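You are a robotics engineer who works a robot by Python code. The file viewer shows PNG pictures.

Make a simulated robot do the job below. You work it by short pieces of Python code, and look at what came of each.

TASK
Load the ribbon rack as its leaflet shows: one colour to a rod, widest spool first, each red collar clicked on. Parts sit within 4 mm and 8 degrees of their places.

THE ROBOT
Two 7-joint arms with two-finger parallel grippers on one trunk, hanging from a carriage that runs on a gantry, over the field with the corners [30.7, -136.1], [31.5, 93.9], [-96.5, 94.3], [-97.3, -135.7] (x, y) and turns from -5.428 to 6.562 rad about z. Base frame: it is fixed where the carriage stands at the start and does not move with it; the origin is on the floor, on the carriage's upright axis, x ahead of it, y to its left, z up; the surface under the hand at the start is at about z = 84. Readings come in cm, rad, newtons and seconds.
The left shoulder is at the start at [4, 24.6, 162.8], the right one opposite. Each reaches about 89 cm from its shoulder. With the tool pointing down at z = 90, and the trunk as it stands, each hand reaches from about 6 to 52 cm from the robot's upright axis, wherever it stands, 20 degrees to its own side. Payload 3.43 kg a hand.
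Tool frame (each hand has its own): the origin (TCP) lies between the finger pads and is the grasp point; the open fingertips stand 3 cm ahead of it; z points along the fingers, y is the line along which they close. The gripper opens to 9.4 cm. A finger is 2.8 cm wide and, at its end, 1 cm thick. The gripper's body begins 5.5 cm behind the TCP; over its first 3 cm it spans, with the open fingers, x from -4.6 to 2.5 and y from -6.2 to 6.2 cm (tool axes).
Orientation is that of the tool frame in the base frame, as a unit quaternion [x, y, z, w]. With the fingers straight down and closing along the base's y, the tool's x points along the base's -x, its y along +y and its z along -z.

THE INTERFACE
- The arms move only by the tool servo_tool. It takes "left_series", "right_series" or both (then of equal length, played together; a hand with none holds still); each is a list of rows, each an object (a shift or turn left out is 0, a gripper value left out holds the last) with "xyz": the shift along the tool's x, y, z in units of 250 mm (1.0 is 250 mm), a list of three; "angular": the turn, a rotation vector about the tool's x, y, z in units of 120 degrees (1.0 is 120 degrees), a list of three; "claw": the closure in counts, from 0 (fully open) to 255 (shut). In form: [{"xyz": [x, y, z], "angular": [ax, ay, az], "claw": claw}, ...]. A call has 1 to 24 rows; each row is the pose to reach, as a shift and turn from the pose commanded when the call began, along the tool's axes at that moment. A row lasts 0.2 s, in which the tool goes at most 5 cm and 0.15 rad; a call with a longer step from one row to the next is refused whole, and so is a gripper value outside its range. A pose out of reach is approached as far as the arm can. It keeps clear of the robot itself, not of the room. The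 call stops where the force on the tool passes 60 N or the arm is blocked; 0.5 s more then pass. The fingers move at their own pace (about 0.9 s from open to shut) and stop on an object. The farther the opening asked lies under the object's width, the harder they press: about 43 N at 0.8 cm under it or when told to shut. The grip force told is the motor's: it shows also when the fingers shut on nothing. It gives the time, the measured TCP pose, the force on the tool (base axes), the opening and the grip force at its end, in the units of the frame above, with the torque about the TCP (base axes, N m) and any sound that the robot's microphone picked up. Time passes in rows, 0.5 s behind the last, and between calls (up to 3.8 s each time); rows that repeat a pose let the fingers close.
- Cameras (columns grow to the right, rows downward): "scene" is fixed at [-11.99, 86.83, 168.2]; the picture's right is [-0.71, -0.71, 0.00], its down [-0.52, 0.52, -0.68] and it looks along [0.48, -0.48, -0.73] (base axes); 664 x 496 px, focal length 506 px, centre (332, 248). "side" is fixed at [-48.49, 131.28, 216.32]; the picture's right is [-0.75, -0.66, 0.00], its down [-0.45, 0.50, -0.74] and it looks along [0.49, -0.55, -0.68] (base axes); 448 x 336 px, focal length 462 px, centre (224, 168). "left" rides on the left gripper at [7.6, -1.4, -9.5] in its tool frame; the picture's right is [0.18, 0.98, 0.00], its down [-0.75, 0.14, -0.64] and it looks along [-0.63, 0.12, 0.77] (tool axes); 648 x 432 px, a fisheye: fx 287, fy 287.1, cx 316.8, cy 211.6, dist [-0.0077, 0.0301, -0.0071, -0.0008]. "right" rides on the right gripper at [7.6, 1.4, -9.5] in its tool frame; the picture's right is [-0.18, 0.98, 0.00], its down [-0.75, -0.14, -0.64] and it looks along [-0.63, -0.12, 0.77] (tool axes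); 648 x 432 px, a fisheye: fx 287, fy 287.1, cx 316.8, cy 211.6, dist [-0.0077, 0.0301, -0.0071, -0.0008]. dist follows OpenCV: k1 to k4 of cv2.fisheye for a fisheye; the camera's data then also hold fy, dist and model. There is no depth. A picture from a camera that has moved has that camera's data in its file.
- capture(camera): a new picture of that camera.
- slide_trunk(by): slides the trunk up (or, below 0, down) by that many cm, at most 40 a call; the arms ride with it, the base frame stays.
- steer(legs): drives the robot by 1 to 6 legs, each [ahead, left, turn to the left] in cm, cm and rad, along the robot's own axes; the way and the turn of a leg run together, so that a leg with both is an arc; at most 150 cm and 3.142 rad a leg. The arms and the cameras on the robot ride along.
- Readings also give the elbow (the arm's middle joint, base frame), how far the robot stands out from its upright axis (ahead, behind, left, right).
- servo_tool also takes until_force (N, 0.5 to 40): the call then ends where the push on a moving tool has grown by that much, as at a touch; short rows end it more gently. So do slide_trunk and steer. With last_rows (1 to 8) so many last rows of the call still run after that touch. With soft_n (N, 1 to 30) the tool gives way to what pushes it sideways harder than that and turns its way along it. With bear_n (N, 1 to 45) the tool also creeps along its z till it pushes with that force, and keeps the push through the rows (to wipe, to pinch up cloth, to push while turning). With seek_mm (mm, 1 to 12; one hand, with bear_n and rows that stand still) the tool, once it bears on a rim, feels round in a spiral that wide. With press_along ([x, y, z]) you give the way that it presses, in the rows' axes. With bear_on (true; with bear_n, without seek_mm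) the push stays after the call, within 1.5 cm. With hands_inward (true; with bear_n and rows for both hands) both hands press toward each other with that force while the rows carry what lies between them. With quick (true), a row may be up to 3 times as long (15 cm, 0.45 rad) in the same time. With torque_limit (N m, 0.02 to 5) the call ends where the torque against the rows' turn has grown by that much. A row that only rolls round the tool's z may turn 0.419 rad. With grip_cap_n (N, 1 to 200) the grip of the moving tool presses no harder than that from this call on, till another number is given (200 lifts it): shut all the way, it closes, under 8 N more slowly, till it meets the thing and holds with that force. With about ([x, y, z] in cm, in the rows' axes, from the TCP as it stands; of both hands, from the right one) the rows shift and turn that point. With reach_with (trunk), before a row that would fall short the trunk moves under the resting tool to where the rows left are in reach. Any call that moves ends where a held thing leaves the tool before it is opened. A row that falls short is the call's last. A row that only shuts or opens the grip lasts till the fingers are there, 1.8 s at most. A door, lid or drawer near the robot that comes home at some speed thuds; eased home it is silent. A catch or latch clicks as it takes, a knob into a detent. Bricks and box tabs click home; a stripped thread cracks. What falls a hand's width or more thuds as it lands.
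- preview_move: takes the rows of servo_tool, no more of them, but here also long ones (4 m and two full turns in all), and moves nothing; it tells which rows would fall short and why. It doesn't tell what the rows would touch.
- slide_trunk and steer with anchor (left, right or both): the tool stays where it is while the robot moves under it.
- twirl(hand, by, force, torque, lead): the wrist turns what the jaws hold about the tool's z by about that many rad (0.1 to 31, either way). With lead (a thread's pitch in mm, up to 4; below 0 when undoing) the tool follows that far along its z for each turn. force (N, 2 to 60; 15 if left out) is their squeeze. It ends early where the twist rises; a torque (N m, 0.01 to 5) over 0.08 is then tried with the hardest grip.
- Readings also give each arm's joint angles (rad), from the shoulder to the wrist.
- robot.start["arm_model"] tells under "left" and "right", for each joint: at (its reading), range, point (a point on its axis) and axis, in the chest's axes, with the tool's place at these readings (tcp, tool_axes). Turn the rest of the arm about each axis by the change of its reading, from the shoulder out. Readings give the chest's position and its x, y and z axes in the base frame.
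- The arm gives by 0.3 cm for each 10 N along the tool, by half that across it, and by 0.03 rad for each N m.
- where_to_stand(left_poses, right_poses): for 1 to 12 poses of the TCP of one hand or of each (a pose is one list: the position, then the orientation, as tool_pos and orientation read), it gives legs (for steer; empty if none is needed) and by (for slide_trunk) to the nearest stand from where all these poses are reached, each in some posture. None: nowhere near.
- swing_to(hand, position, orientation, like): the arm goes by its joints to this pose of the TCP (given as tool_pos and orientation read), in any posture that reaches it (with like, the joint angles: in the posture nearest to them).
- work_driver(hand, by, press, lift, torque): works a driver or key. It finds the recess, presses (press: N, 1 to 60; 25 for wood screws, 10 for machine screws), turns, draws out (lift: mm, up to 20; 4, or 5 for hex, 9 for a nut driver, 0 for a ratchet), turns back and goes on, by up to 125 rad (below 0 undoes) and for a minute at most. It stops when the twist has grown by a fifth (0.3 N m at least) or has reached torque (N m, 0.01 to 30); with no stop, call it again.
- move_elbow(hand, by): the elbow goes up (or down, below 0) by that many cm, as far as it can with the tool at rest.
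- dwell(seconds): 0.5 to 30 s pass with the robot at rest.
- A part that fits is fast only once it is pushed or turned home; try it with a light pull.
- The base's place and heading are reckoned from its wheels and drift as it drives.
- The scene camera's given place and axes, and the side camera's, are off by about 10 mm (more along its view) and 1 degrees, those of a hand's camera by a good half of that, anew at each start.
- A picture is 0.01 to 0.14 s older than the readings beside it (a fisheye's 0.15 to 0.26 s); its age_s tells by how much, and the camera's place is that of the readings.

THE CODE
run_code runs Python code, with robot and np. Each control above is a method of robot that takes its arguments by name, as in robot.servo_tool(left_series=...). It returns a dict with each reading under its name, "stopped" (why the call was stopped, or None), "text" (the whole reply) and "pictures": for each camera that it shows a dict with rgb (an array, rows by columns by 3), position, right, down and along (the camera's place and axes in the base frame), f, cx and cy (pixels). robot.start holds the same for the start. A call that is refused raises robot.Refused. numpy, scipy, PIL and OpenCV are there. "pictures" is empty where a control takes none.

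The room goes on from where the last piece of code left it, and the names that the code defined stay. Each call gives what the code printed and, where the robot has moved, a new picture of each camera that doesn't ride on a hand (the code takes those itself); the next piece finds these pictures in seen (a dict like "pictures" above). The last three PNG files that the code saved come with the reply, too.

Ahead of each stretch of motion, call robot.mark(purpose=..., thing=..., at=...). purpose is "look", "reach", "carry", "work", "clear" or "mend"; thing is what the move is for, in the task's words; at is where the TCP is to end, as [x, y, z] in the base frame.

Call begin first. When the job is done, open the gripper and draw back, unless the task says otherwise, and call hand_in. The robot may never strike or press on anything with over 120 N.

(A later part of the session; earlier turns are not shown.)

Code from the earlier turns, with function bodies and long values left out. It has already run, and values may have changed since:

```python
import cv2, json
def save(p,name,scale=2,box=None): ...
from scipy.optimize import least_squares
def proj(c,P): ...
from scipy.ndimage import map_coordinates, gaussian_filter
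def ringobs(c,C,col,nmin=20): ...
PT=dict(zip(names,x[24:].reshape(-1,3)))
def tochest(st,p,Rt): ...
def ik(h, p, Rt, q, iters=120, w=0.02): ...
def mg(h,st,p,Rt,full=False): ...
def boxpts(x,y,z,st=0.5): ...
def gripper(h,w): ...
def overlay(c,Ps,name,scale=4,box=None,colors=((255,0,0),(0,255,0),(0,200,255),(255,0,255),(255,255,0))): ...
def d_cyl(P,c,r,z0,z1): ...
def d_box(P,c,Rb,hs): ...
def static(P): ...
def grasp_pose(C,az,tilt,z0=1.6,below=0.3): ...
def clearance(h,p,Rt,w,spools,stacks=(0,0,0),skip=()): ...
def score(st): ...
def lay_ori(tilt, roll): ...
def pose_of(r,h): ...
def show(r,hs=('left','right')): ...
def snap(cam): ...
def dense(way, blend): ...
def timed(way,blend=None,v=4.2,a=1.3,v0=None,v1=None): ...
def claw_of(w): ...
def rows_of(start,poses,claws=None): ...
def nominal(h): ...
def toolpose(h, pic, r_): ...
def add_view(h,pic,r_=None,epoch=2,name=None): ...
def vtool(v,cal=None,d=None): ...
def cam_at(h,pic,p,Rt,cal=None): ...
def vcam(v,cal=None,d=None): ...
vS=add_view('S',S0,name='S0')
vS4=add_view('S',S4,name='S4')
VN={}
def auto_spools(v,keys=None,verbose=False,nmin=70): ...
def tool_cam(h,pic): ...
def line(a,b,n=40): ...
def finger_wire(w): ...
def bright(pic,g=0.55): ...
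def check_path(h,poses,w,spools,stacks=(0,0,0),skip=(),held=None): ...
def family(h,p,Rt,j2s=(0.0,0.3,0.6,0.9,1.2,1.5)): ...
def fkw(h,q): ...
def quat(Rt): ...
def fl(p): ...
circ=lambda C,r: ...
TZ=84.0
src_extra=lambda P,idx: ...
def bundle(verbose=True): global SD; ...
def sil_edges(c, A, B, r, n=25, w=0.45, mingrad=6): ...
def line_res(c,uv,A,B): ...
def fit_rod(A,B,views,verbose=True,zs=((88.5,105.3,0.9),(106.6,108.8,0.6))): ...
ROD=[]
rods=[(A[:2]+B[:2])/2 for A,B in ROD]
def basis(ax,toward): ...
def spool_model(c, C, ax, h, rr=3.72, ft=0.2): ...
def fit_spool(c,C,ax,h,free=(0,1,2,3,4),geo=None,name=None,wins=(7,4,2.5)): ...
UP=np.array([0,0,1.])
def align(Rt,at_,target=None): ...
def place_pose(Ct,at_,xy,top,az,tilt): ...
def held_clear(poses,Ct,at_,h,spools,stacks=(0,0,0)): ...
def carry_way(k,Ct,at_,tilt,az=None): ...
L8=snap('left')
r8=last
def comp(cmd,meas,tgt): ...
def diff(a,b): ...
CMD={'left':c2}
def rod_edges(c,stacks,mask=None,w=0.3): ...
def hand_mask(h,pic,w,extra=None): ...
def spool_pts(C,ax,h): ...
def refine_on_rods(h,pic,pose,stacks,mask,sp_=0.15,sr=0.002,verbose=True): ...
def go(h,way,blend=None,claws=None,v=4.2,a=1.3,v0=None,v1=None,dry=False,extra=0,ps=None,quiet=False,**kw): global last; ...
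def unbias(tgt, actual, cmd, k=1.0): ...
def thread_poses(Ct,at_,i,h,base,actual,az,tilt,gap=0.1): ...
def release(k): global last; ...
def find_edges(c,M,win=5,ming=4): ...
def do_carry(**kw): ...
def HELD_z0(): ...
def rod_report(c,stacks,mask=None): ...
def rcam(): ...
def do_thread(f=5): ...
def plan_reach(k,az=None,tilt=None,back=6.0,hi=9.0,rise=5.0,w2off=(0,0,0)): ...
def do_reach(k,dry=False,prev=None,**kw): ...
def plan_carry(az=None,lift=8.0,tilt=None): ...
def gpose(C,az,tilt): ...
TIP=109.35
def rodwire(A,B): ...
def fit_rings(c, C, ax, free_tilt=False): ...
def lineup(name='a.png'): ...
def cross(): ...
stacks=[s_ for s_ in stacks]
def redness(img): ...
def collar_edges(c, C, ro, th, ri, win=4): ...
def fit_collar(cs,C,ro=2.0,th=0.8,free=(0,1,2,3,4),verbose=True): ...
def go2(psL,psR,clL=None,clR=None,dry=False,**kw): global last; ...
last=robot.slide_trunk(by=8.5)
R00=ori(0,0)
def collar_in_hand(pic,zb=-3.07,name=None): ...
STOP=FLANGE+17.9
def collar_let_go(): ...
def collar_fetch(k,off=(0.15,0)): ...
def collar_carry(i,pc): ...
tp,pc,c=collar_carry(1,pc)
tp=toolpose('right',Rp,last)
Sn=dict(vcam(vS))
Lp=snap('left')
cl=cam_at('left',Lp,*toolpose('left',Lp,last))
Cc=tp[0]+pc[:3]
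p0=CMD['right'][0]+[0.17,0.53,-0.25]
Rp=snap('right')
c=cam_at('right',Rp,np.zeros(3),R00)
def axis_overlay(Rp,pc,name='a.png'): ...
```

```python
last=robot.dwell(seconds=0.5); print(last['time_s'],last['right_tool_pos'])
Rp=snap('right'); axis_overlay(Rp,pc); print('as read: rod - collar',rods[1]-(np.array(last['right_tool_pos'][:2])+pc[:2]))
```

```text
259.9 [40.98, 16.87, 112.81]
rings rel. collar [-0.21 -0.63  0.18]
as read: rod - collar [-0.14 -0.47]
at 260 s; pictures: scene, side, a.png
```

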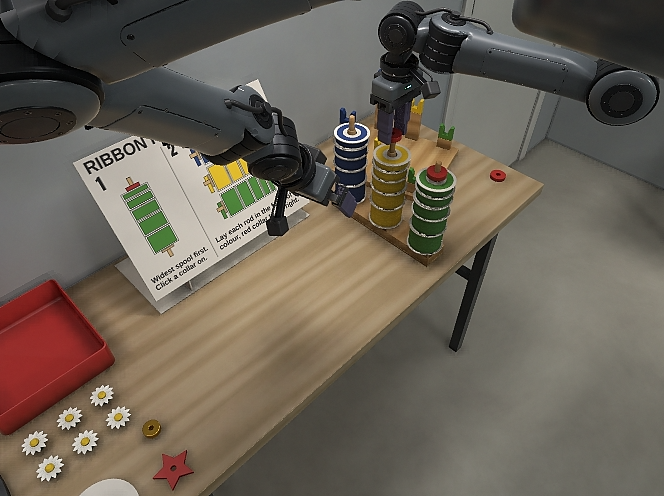

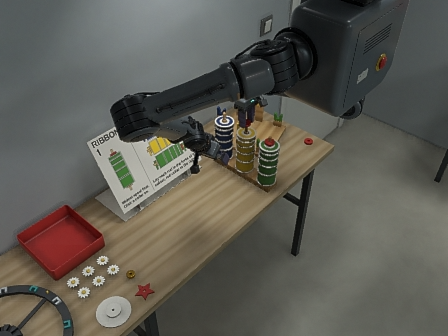

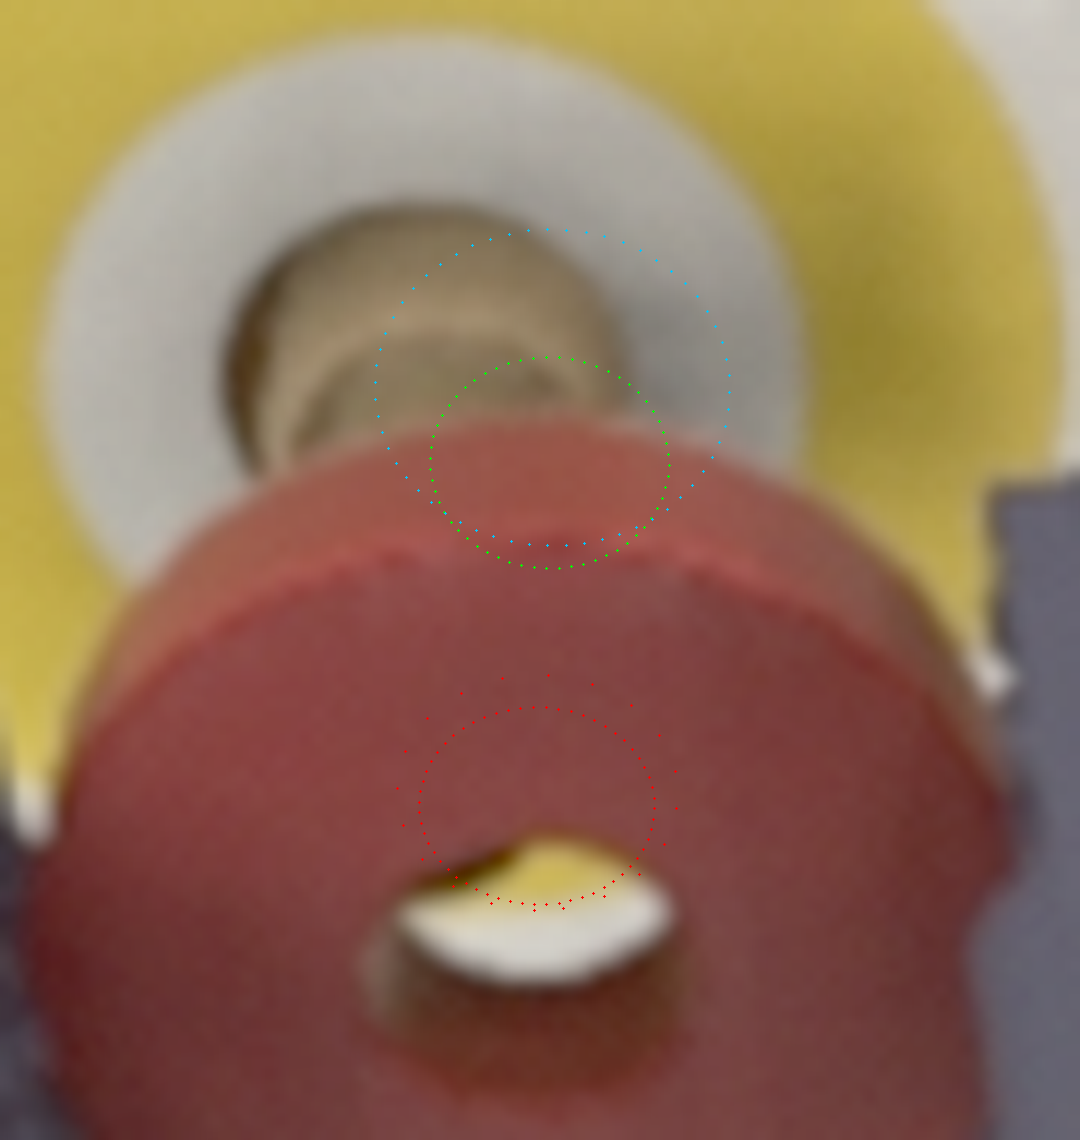

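```python
def collar_press(sh):
    p0=CMD['right'][0]+np.r_[sh,0]; zs=[z for z in (112.75,112.6,112.35,112.05,111.6,111.1,110.6,110.1,109.7,109.4,109.15,108.95,108.75) if z<p0[2]]
    robot.mark(purpose='work',thing='red collar',at=fl(np.r_[p0[:2],109.2]))
    go('right',None,ps=[(np.r_[p0[:2],p0[2]-0.03],R00)]+[(np.r_[p0[:2],z],R00) for z in zs],until_force=5)
    CMD['right']=(np.r_[p0[:2],last['right_tool_pos'][2]],R00); print('collar bottom',last['right_tool_pos'][2]+pc[2]-pc[4])
    return 'snap' in last['text']
snapped=collar_press([-0.16,-0.57]); print(snapped)
save(snap('left'),'c.png',8,(240,180,410,280))
```

```text
t 261.5 right [40.66, 16.15, 112.27] off [-0.14 -0.14  3.52] [-0.11 -0.11 -0.11] F [-0.4, -0.1, -0.7] w 3.86 g 39.2 q [-0.06  0.03 -0.36  1.8   0.01 -1.73  0.35] z 162.47 stopped in row 6 (right hand): the force on the tool changed by as much as was asked; the commanded pose now lies on the row's line, as far along as the tool got ["stopped in row 6 (right hand): the force on the tool changed by as much as was asked; the commanded pose now lies on the row's line, as far along as the tool got"]
collar bottom 109.09592662684399
False
at 262 s; pictures: scene, side, c.png
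```

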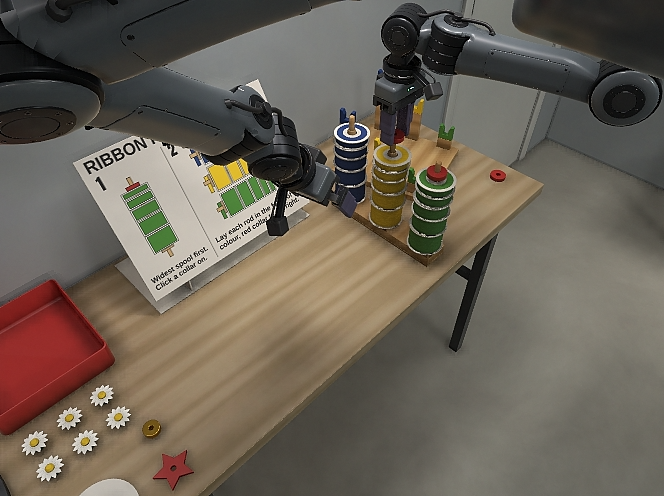

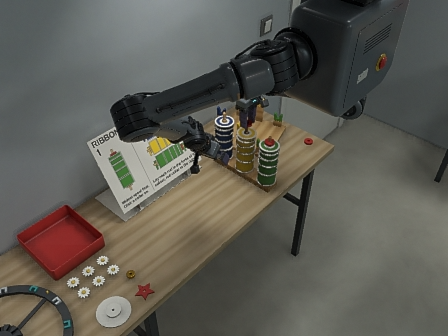

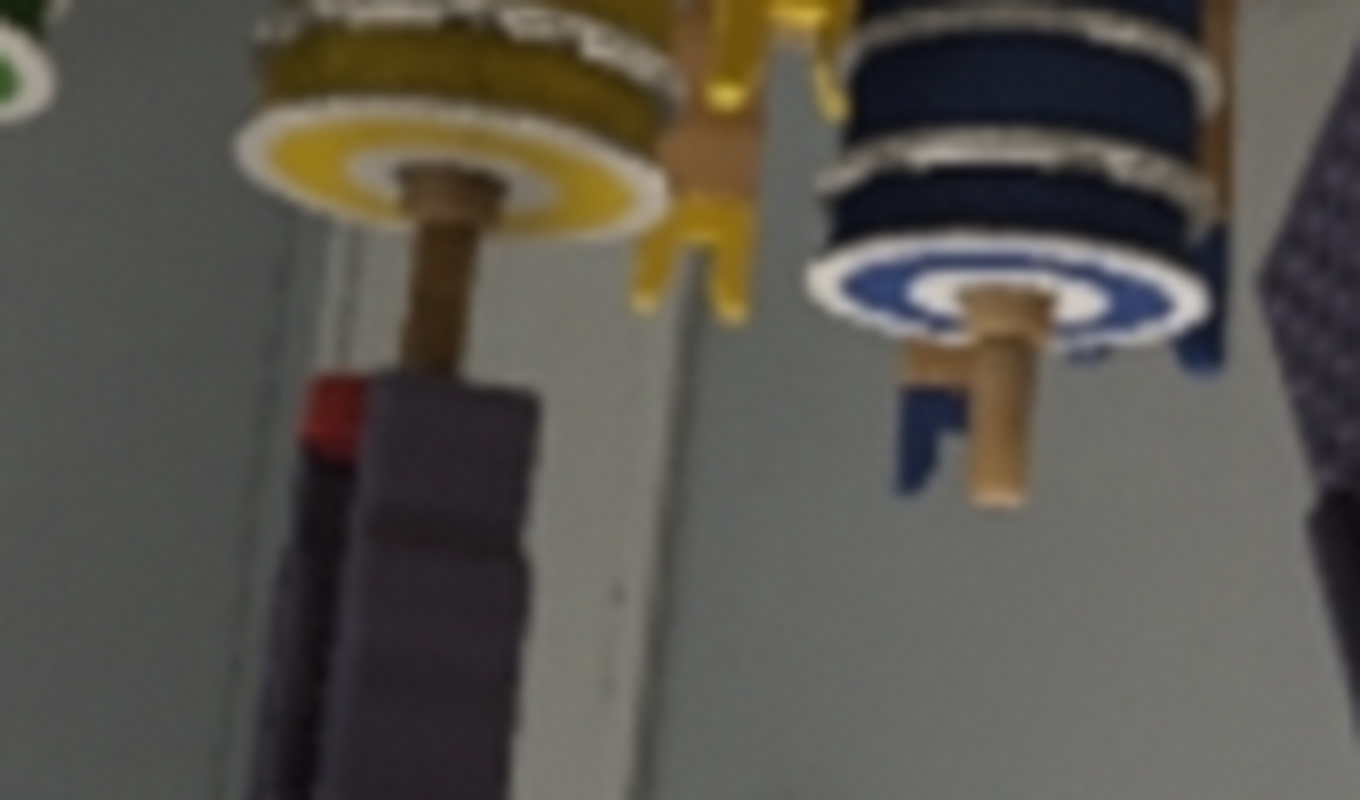

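```python
Rp=snap('right'); axis_overlay(Rp,pc)
```

```text
rings rel. collar [-0.09 -0.07  0.1 ]
at 262 s; pictures: a.png
```

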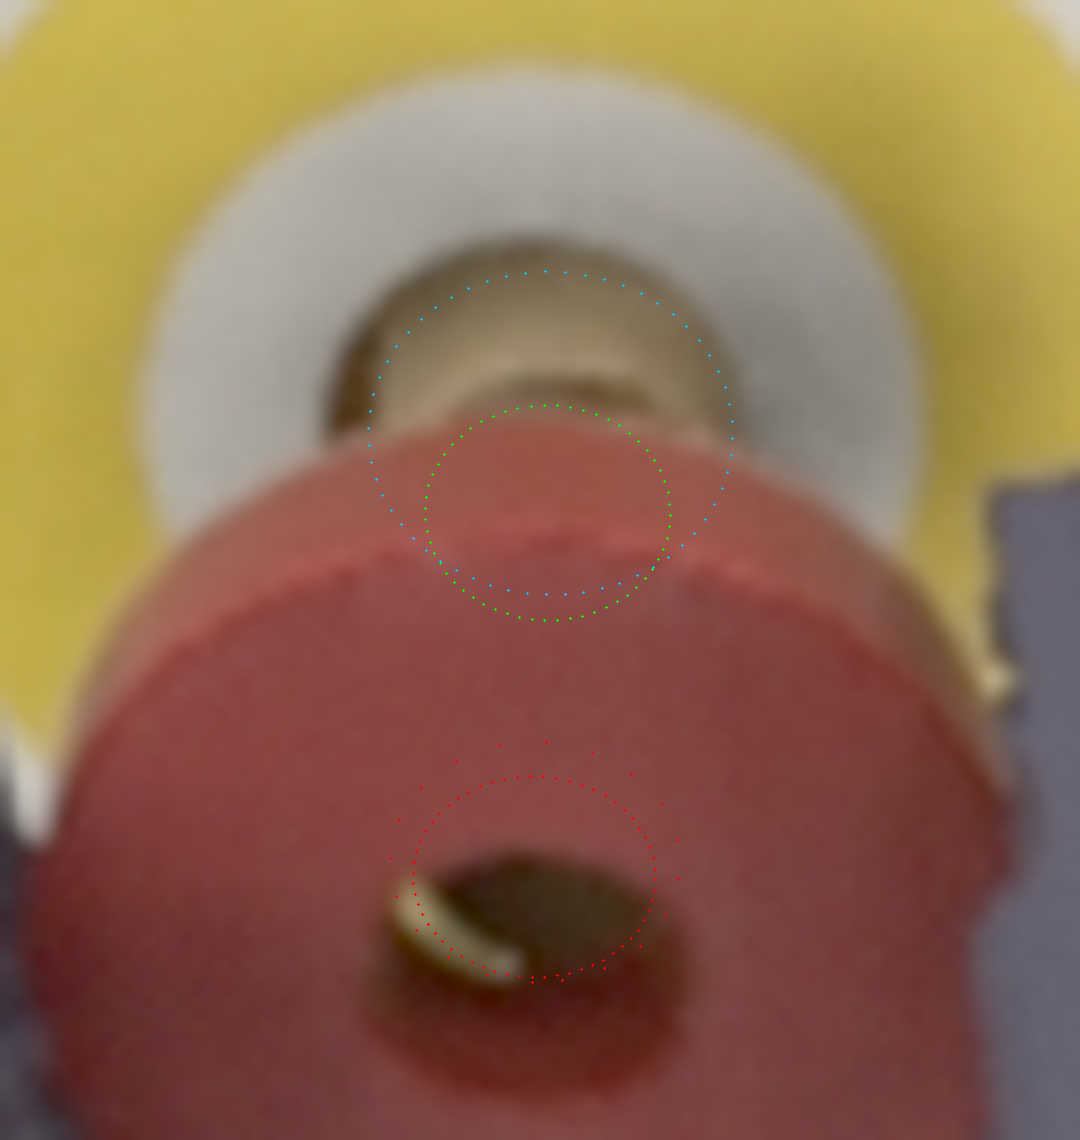

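```python
snapped=collar_press([-0.07,0.08]); print(snapped)
save(snap('left'),'c.png',8,(240,180,410,280)); Rp=snap('right'); axis_overlay(Rp,pc)
```

```text
t 264.4 right [40.76, 16.39, 109.17] off [0.03 0.02 0.42] [-0.11 -0.46 -0.11] F [0.9, 1.2, -1.7] w 3.86 g 39.4 q [-0.07  0.03 -0.37  1.72  0.02 -1.64  0.35] z 162.47 stopped in row 11 (right hand): the force on the tool changed by as much as was asked; the commanded pose now lies on the row's line, as far along as the tool got ['heard: snap', "stopped in row 11 (right hand): the force on the tool changed by as much as was asked; the commanded pose now lies on the row's line, as far along as the tool got"]
collar bottom 105.995926626844
True
rings rel. collar [-0.29 -0.08  0.36]
at 264 s; pictures: scene, side, c.png, a.png
```

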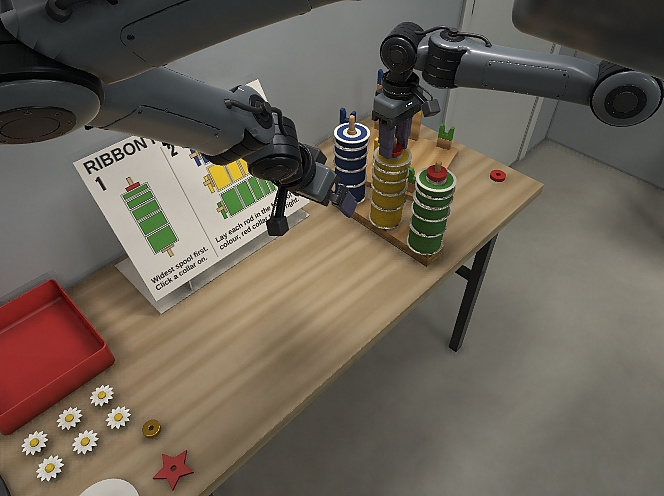

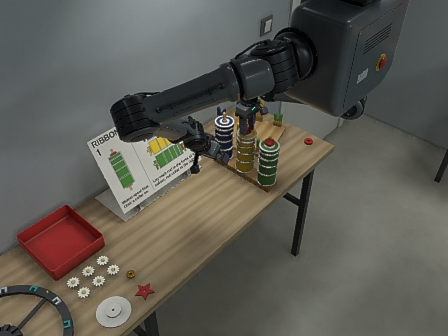

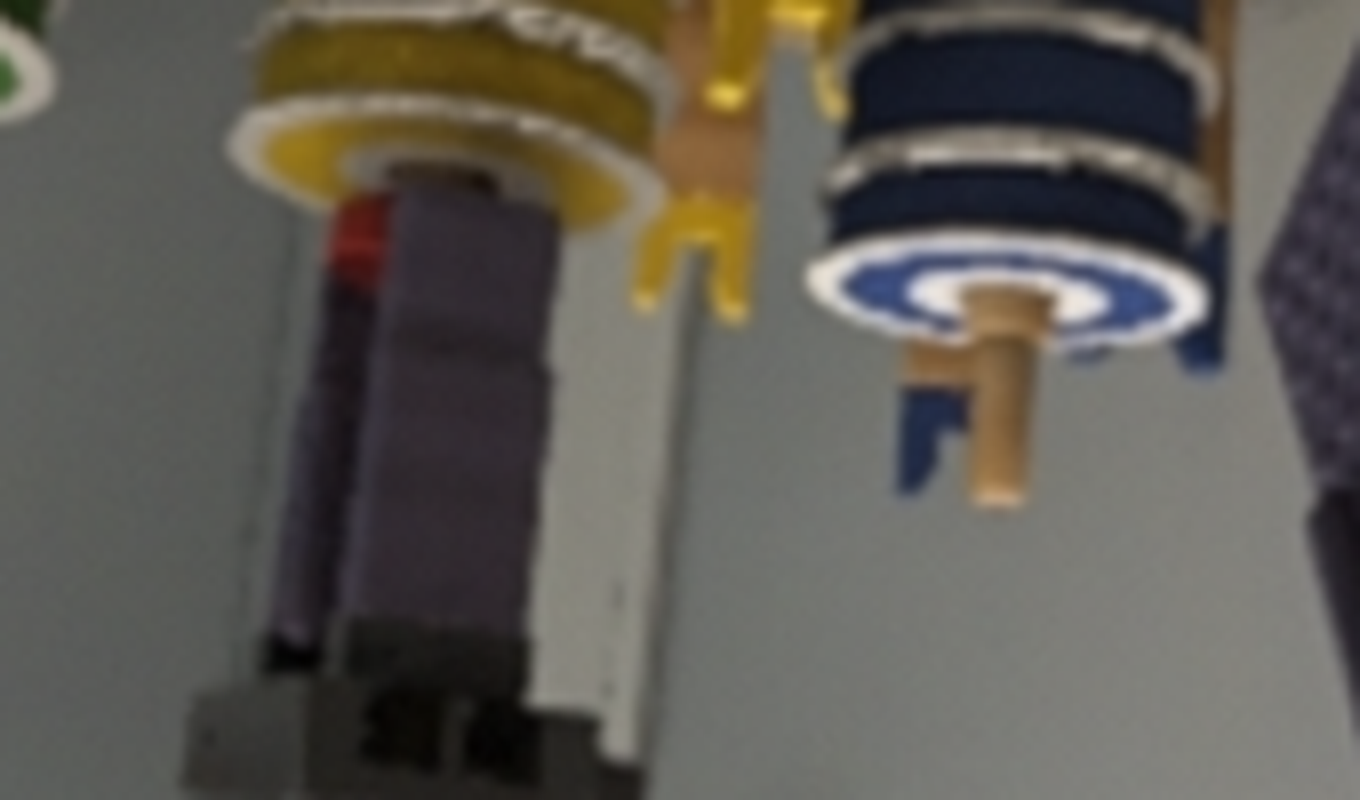

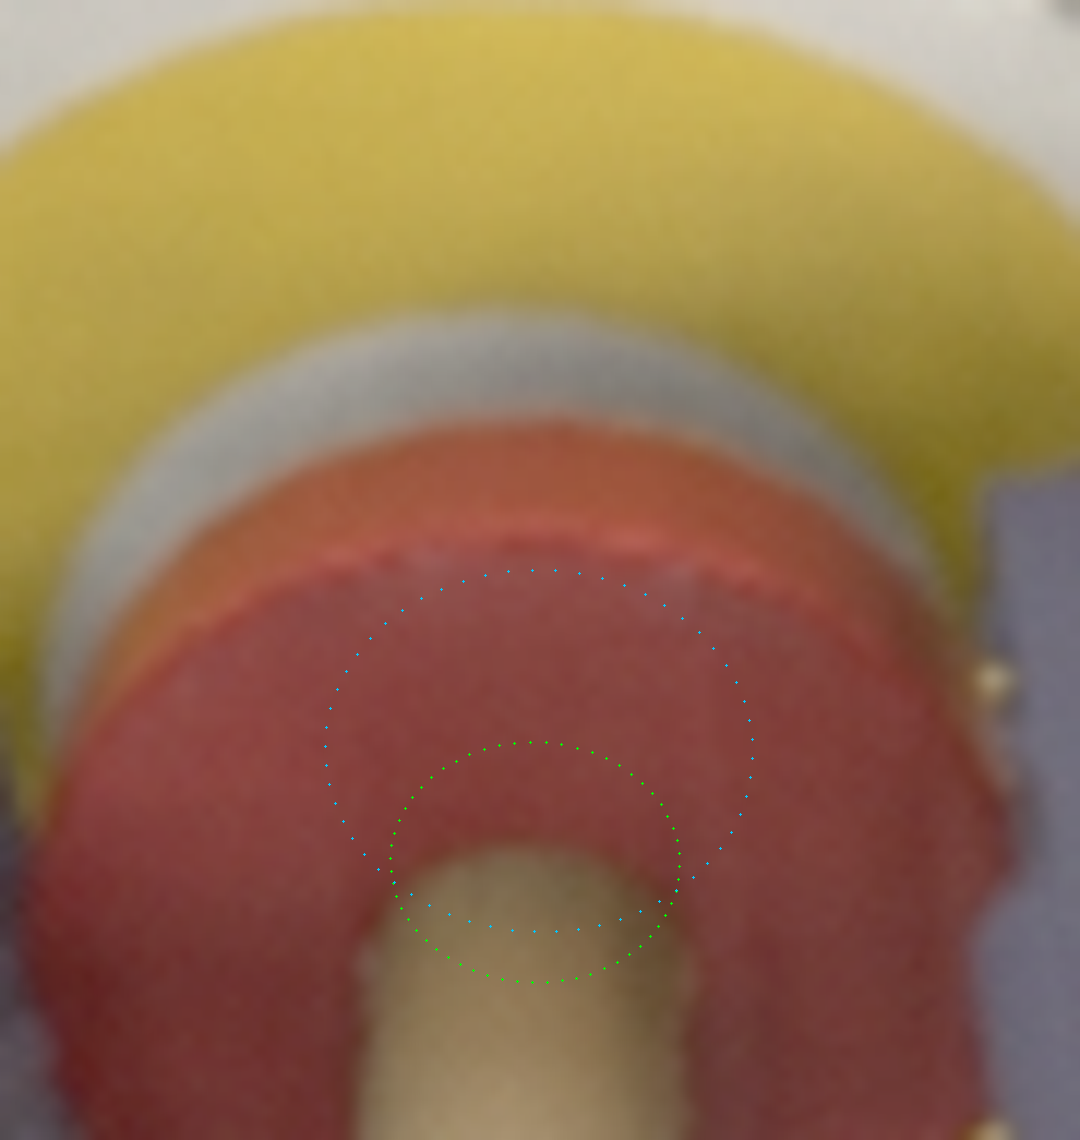

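```python
robot.mark(purpose='clear',thing='red collar',at=fl(CMD['right'][0]+[0,0,5]))
last=robot.servo_tool(right_series=[{'claw':claw_of(5.8)}]); assert last['right_width']>5.5
pic,pc=collar_fetch('col3')
cur=CMD['right']; i=2; hov=(np.r_[rods[i]-pc[:2]+[-0.05,-0.03],TIP+0.55+3.1],R00)
way=[(cur[0]+[0,0,11],R00),(np.r_[hov[0][0]-5,hov[0][1]-11,hov[0][2]+2.2],R00),hov]
ps=timed([cur]+way,[5,5]); _,ok=go('right',None,ps=ps,dry=True,quiet=True)
fine=[q for a,b in zip([cur]+ps[:-1],ps) for q in (((a[0]+b[0])/2,b[1]),b)]
cp_=check_path('right',fine[:-8],3.9,[],stacks,skip=('table',)); print(len(ps),cp_); assert ok and cp_[0][0]>0.9
robot.mark(purpose='carry',thing='red collar',at=fl(np.r_[rods[i],109.3]))
go('right',None,ps=ps); last=robot.dwell(seconds=0.5)
Rp=snap('right'); pc=collar_in_hand(Rp,zb=pc[2]-pc[4]); axis_overlay(Rp,pc); print('as read: rod - collar',rods[2]-(np.array(last['right_tool_pos'][:2])+pc[:2])); save(snap('left'),'c.png',8,(280,180,410,280))
```

```text
18 [(1.4, 'rod1', 4), (1.4, 'stack1', 0), (1.9, 'rod1', 2)]
t 269.9 right [32.32, -19.49, 87.26] off [ 0.09 -0.08  0.14] [ 0.    0.   -0.23] F [0.6, 0.0, -0.4] w 3.9 g 38.6 q [ 0.04  0.13  0.6   0.87 -0.15 -0.96 -0.48] z 162.48  
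collar [ 0.02 -0.08 -2.29  1.98  0.98] 1 63 0.04
17 [(3.9, 'rod2', 25), (5.8, 'rod2', 24), (7.6, 'stack2', 23)]
t 273.6 right [52.44, 16.34, 113.08] off [0.04 0.01 0.08] [ 0.    0.   -0.23] F [-0.6, 0.0, 0.0] w 3.89 g 38.5 q [ 0.26 -0.07 -0.28  1.43  0.04 -1.7   0.25] z 162.48  
collar [ 0.04 -0.08 -2.35  2.    0.91] 1 61 0.08
rings rel. collar [ 0.02 -0.11  0.06]
as read: rod - collar [0.02 0.06]
at 274 s; pictures: scene, side, b.png, a.png, c.png
```

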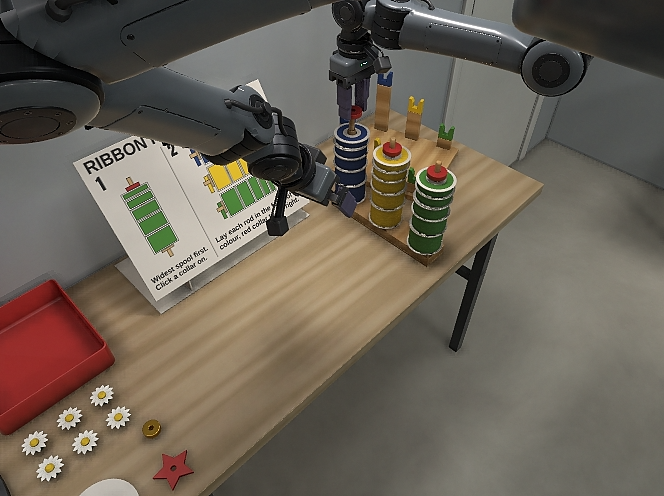

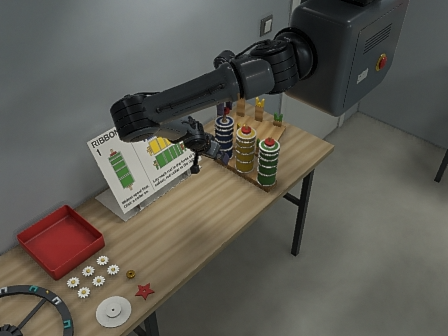

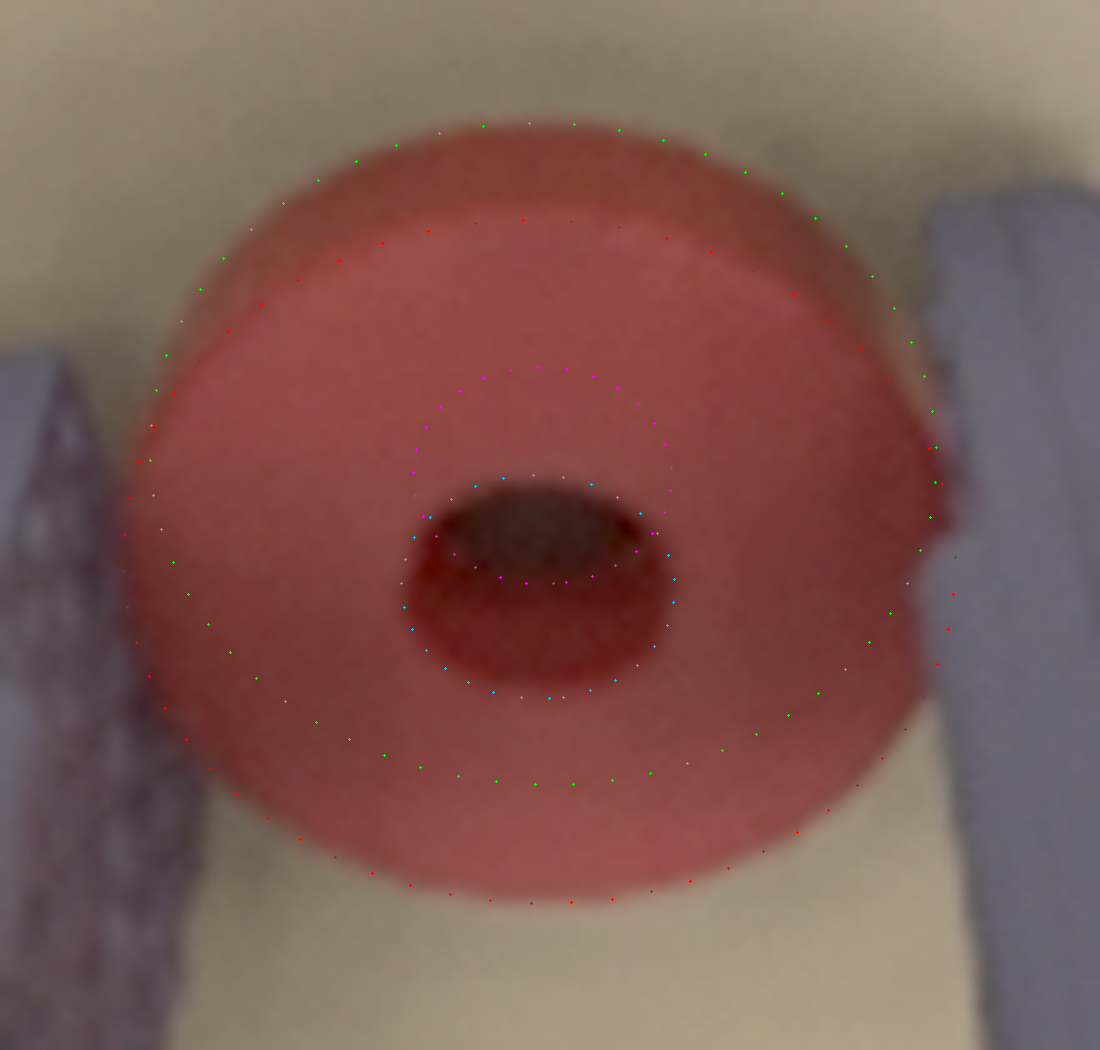

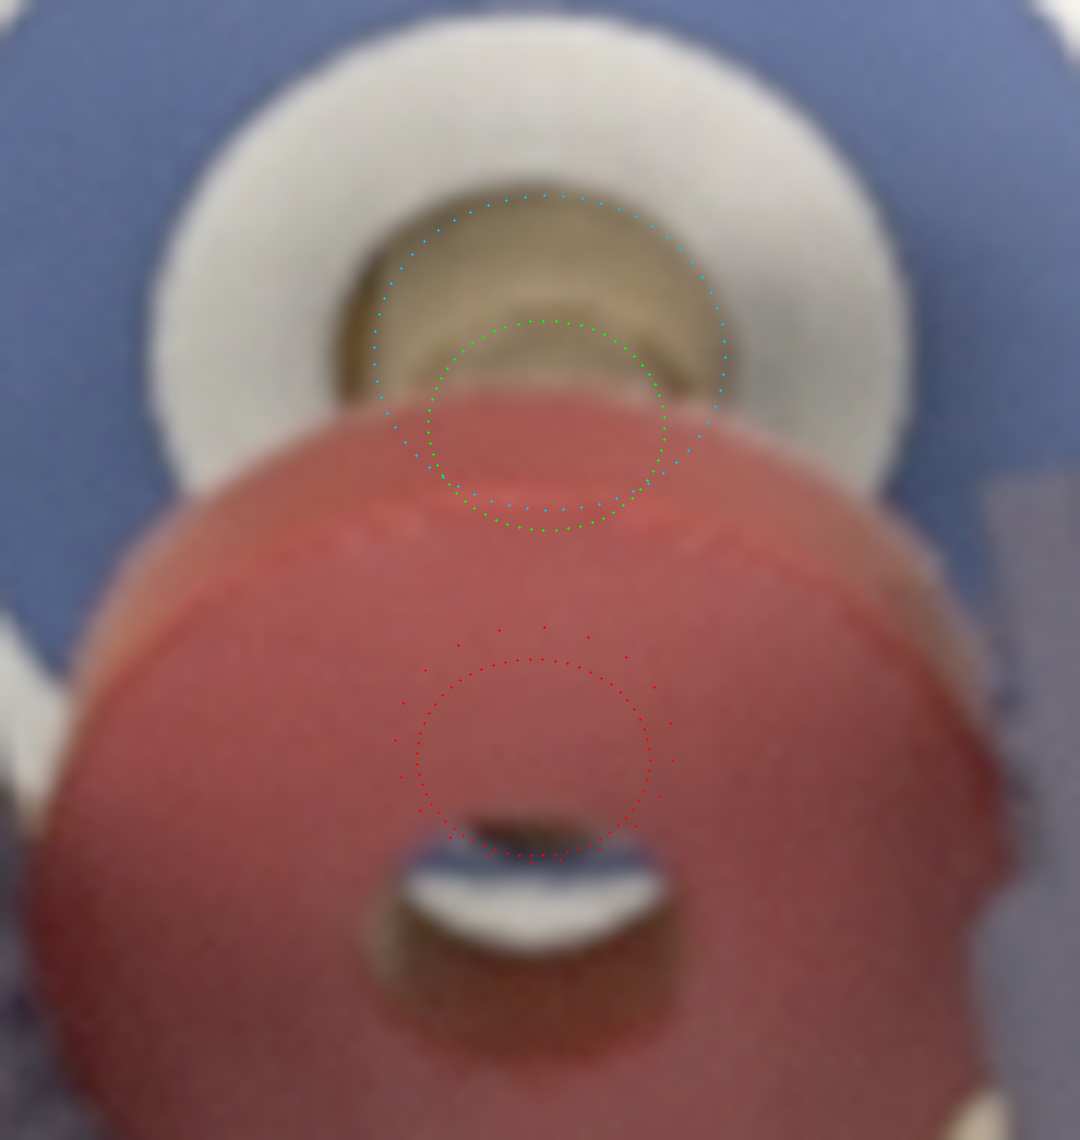

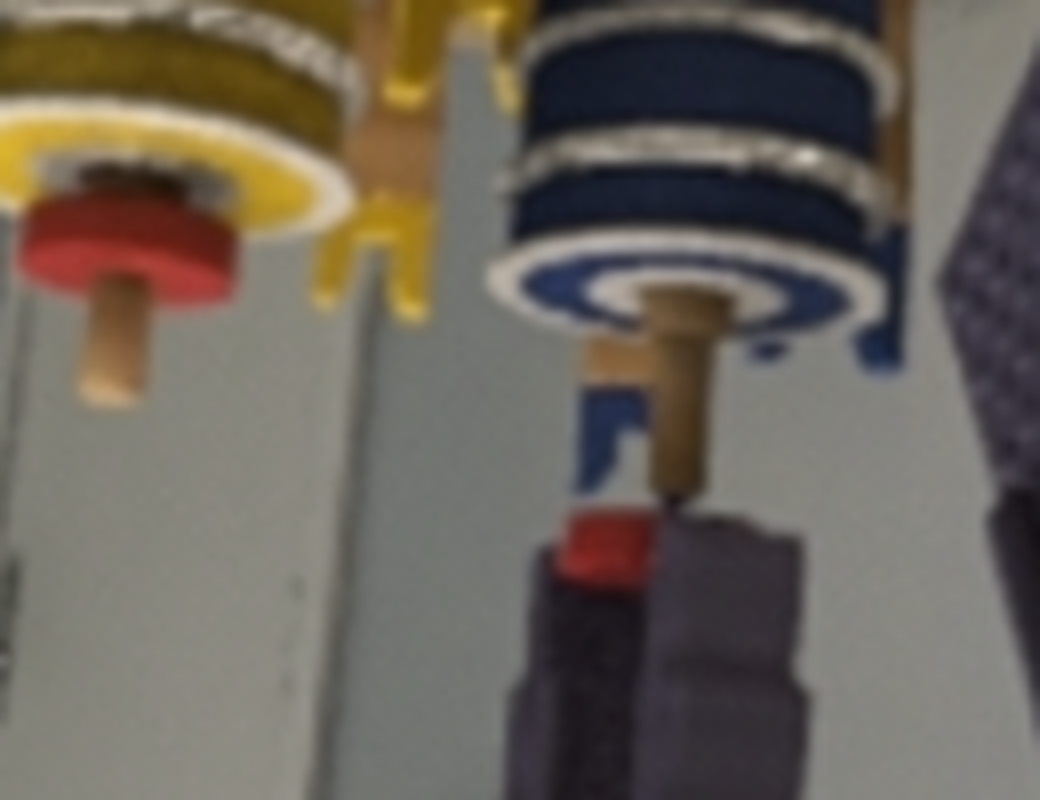

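```python
snapped=collar_press([0.0,0.03]); print(snapped)
save(snap('left'),'c.png',8,(280,180,410,280))
```

```text
t 277.4 right [52.41, 16.31, 109.34] off [ 0.01 -0.05  0.59] [-0.11 -0.23 -0.11] F [-0.2, -0.2, -1.3] w 3.89 g 38.6 q [ 0.26 -0.07 -0.28  1.33  0.04 -1.59  0.25] z 162.47 stopped in row 14 (right hand): the force on the tool changed by as much as was asked; the commanded pose now lies on the row's line, as far along as the tool got ['heard: snap', "stopped in row 14 (right hand): the force on the tool changed by as much as was asked; the commanded pose now lies on the row's line, as far along as the tool got"]
collar bottom 106.07800833511124
True
at 277 s; pictures: scene, side, c.png
```

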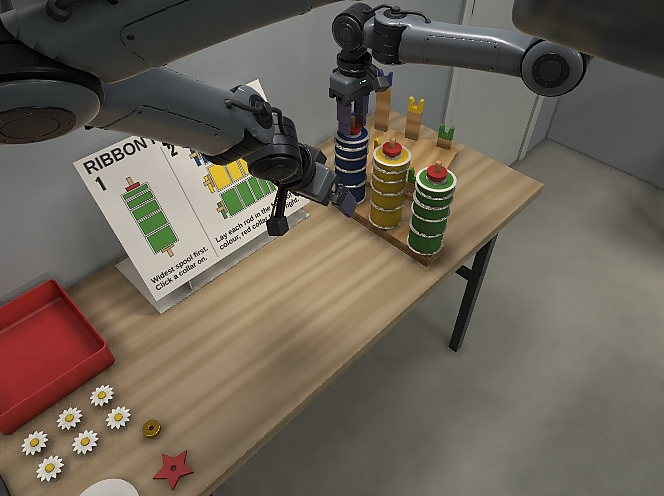

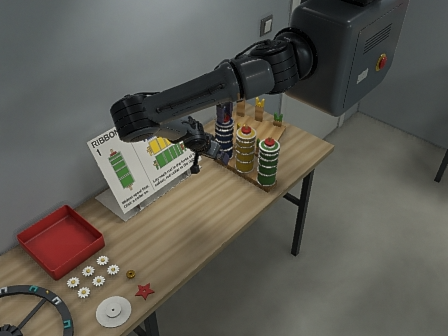

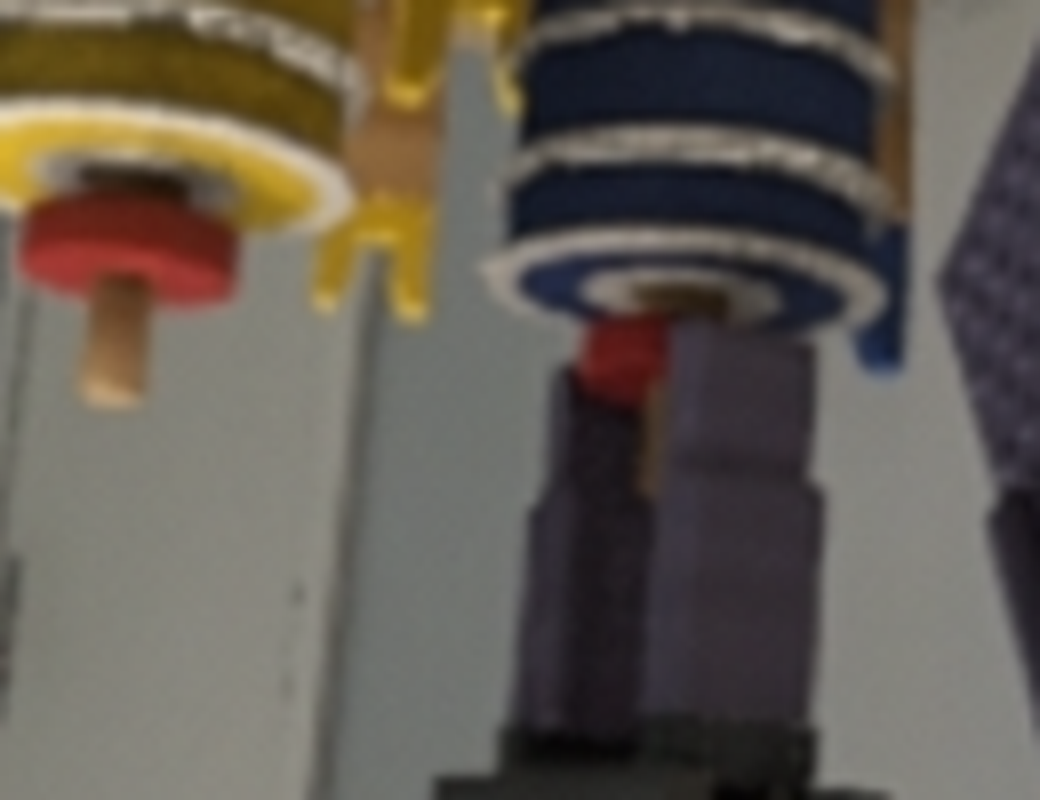

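```python
PN=['x0','y0','th','span','du','dz','zt','w','t','hc','s','sd','ch']
rk=np.array([42.8,3.0,16.7,22.4,9.5,5.6,92.5,3.8,1.0,3.6,1.5,2.4,0.5])
def rack_axes(p): a=np.deg2rad(p[2]); return np.array([np.cos(a),np.sin(a),0]),np.array([np.sin(a),-np.cos(a),0])
def fork_top(p,i,j): U,V=rack_axes(p); return np.array([p[0],p[1],p[6]])+U*p[4]*i+V*p[3]*j+UP*p[5]*i
def fork_solids(p,i,j):
    U,V=rack_axes(p); T=fork_top(p,i,j); w,t,hc,s_,sd,ch=p[7:13]
    prof=[[(-w/2,-hc),(w/2,-hc),(w/2,-sd),(-w/2,-sd)]]+[[(k*s_/2,-sd),(k*w/2,-sd),(k*w/2,0),(k*(s_/2+ch),0),(k*s_/2,-1.6*ch)] for k in (1,-1)]
    return [np.array([T+U*a+UP*b+V*e*t/2 for a,b in pr for e in (1,-1)]) for pr in prof]
def colmap(img,i):
    f=img.astype(float)+4; r,g_,b=f[...,0],f[...,1],f[...,2]
    if i==0: return np.clip(((g_-r)/(g_+r)+0.08)/0.3,0,1)
    if i==1: return np.clip(((g_-b)/(g_+b)-0.27)/0.3,0,1)
    return np.clip(((b-r)/(b+r)-0.0)/0.33,0,1)
def render(c,p,i,j,box,ss=8):
    m=np.zeros(((box[3]-box[1])*ss,(box[2]-box[0])*ss),np.uint8)
    for P in fork_solids(p,i,j): cv2.fillConvexPoly(m,cv2.convexHull((((proj(c,P)-np.array(box[:2])+0.5)*ss-0.5)*16).round().astype(np.int32)),255,shift=4)
    return gaussian_filter(cv2.resize(m,None,fx=1/ss,fy=1/ss,interpolation=cv2.INTER_AREA)/255.,0.8)
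def fork_wire(p,i,j):
    U,V=rack_axes(p); T=fork_top(p,i,j); w,t,hc,s_,sd,ch=p[7:13]
    pr=[(-w/2,-hc),(-w/2,0),(-s_/2-ch,0),(-s_/2,-1.6*ch),(-s_/2,-sd),(s_/2,-sd),(s_/2,-1.6*ch),(s_/2+ch,0),(w/2,0),(w/2,-hc),(-w/2,-hc)]
    return np.vstack([line(T+U*a[0]+UP*a[1]+V*e*t/2,T+U*b[0]+UP*b[1]+V*e*t/2,8) for a,b in zip(pr[:-1],pr[1:]) for e in (1,-1)])
v8=dict(h='left',pic=L8,e=2,obs={},d=np.zeros(6),name='L8',tool=toolpose('left',L8,r8))
use={'R0':[(0,0),(0,1),(1,0),(2,0),(2,1)],'R2':[(0,0),(0,1),(1,0),(2,0)],'L0':[(0,1),(1,1),(2,1)],'L1':[(0,1),(1,1),(2,1),(0,0)],'S4':[(0,0),(1,1),(2,1)],'R4':[(0,0)]}
VV=dict(VN); VV['S4']=vS4
def fit_rack(p,items,free):
    D_=[]
    for c,i,j in items:
        uv=proj(c,np.vstack(fork_solids(p,i,j))); box=[max(0,int(uv[:,0].min()-5)),max(0,int(uv[:,1].min()-5)),int(uv[:,0].max()+6),int(uv[:,1].max()+6)]
        D_.append((c,i,j,box,colmap(c['rgb'][box[1]:box[3],box[0]:box[2]],i)))
    def f(u):
        q=p.copy(); q[free]=u; return np.concatenate([(render(c,q,i,j,box)[:m.shape[0],:m.shape[1]]-m).ravel() for c,i,j,box,m in D_])
    def jac(u):
        return np.array([(f(u+e*0.04)-f(u-e*0.04))/0.08 for e in np.eye(len(u))]).T
    s=least_squares(f,p[free],jac=jac,max_nfev=15); q=p.copy(); q[free]=s.x; return q,s.cost
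items=[(vcam(VV[n]),i,j) for n in use for i,j in use[n]]
rk,c_=fit_rack(rk,items,list(range(7))); print(rk,c_)
rk,c_=fit_rack(rk,items,list(range(13))); print(dict(zip(PN,np.round(rk,2))),c_)
W_=[fork_wire(rk,i,j) for i in range(3) for j in range(2)]
overlay(vcam(VN['R0']),[np.vstack(W_)],'a.png',5,(160,10,440,290)); overlay(vcam(VN['L1']),[np.vstack(W_)],'b.png',9,(25,160,145,305)); overlay(vcam(vS4),[np.vstack(W_)],'c.png',9,(330,60,460,200))
```

```text
[42.76  3.   16.53 22.    9.53  5.52 92.72  3.8   1.    3.6   1.5   2.4   0.5 ] 179.7855574360379
{'x0': np.float64(42.75), 'y0': np.float64(3.0), 'th': np.float64(16.52), 'span': np.float64(21.99), 'du': np.float64(9.53), 'dz': np.float64(5.52), 'zt': np.float64(92.76), 'w': np.float64(3.61), 't': np.float64(1.0), 'hc': np.float64(3.61), 's': np.float64(1.59), 'sd': np.float64(2.46), 'ch': np.float64(0.54)} 159.43168368422016
at 277 s; pictures: a.png, b.png, c.png
```

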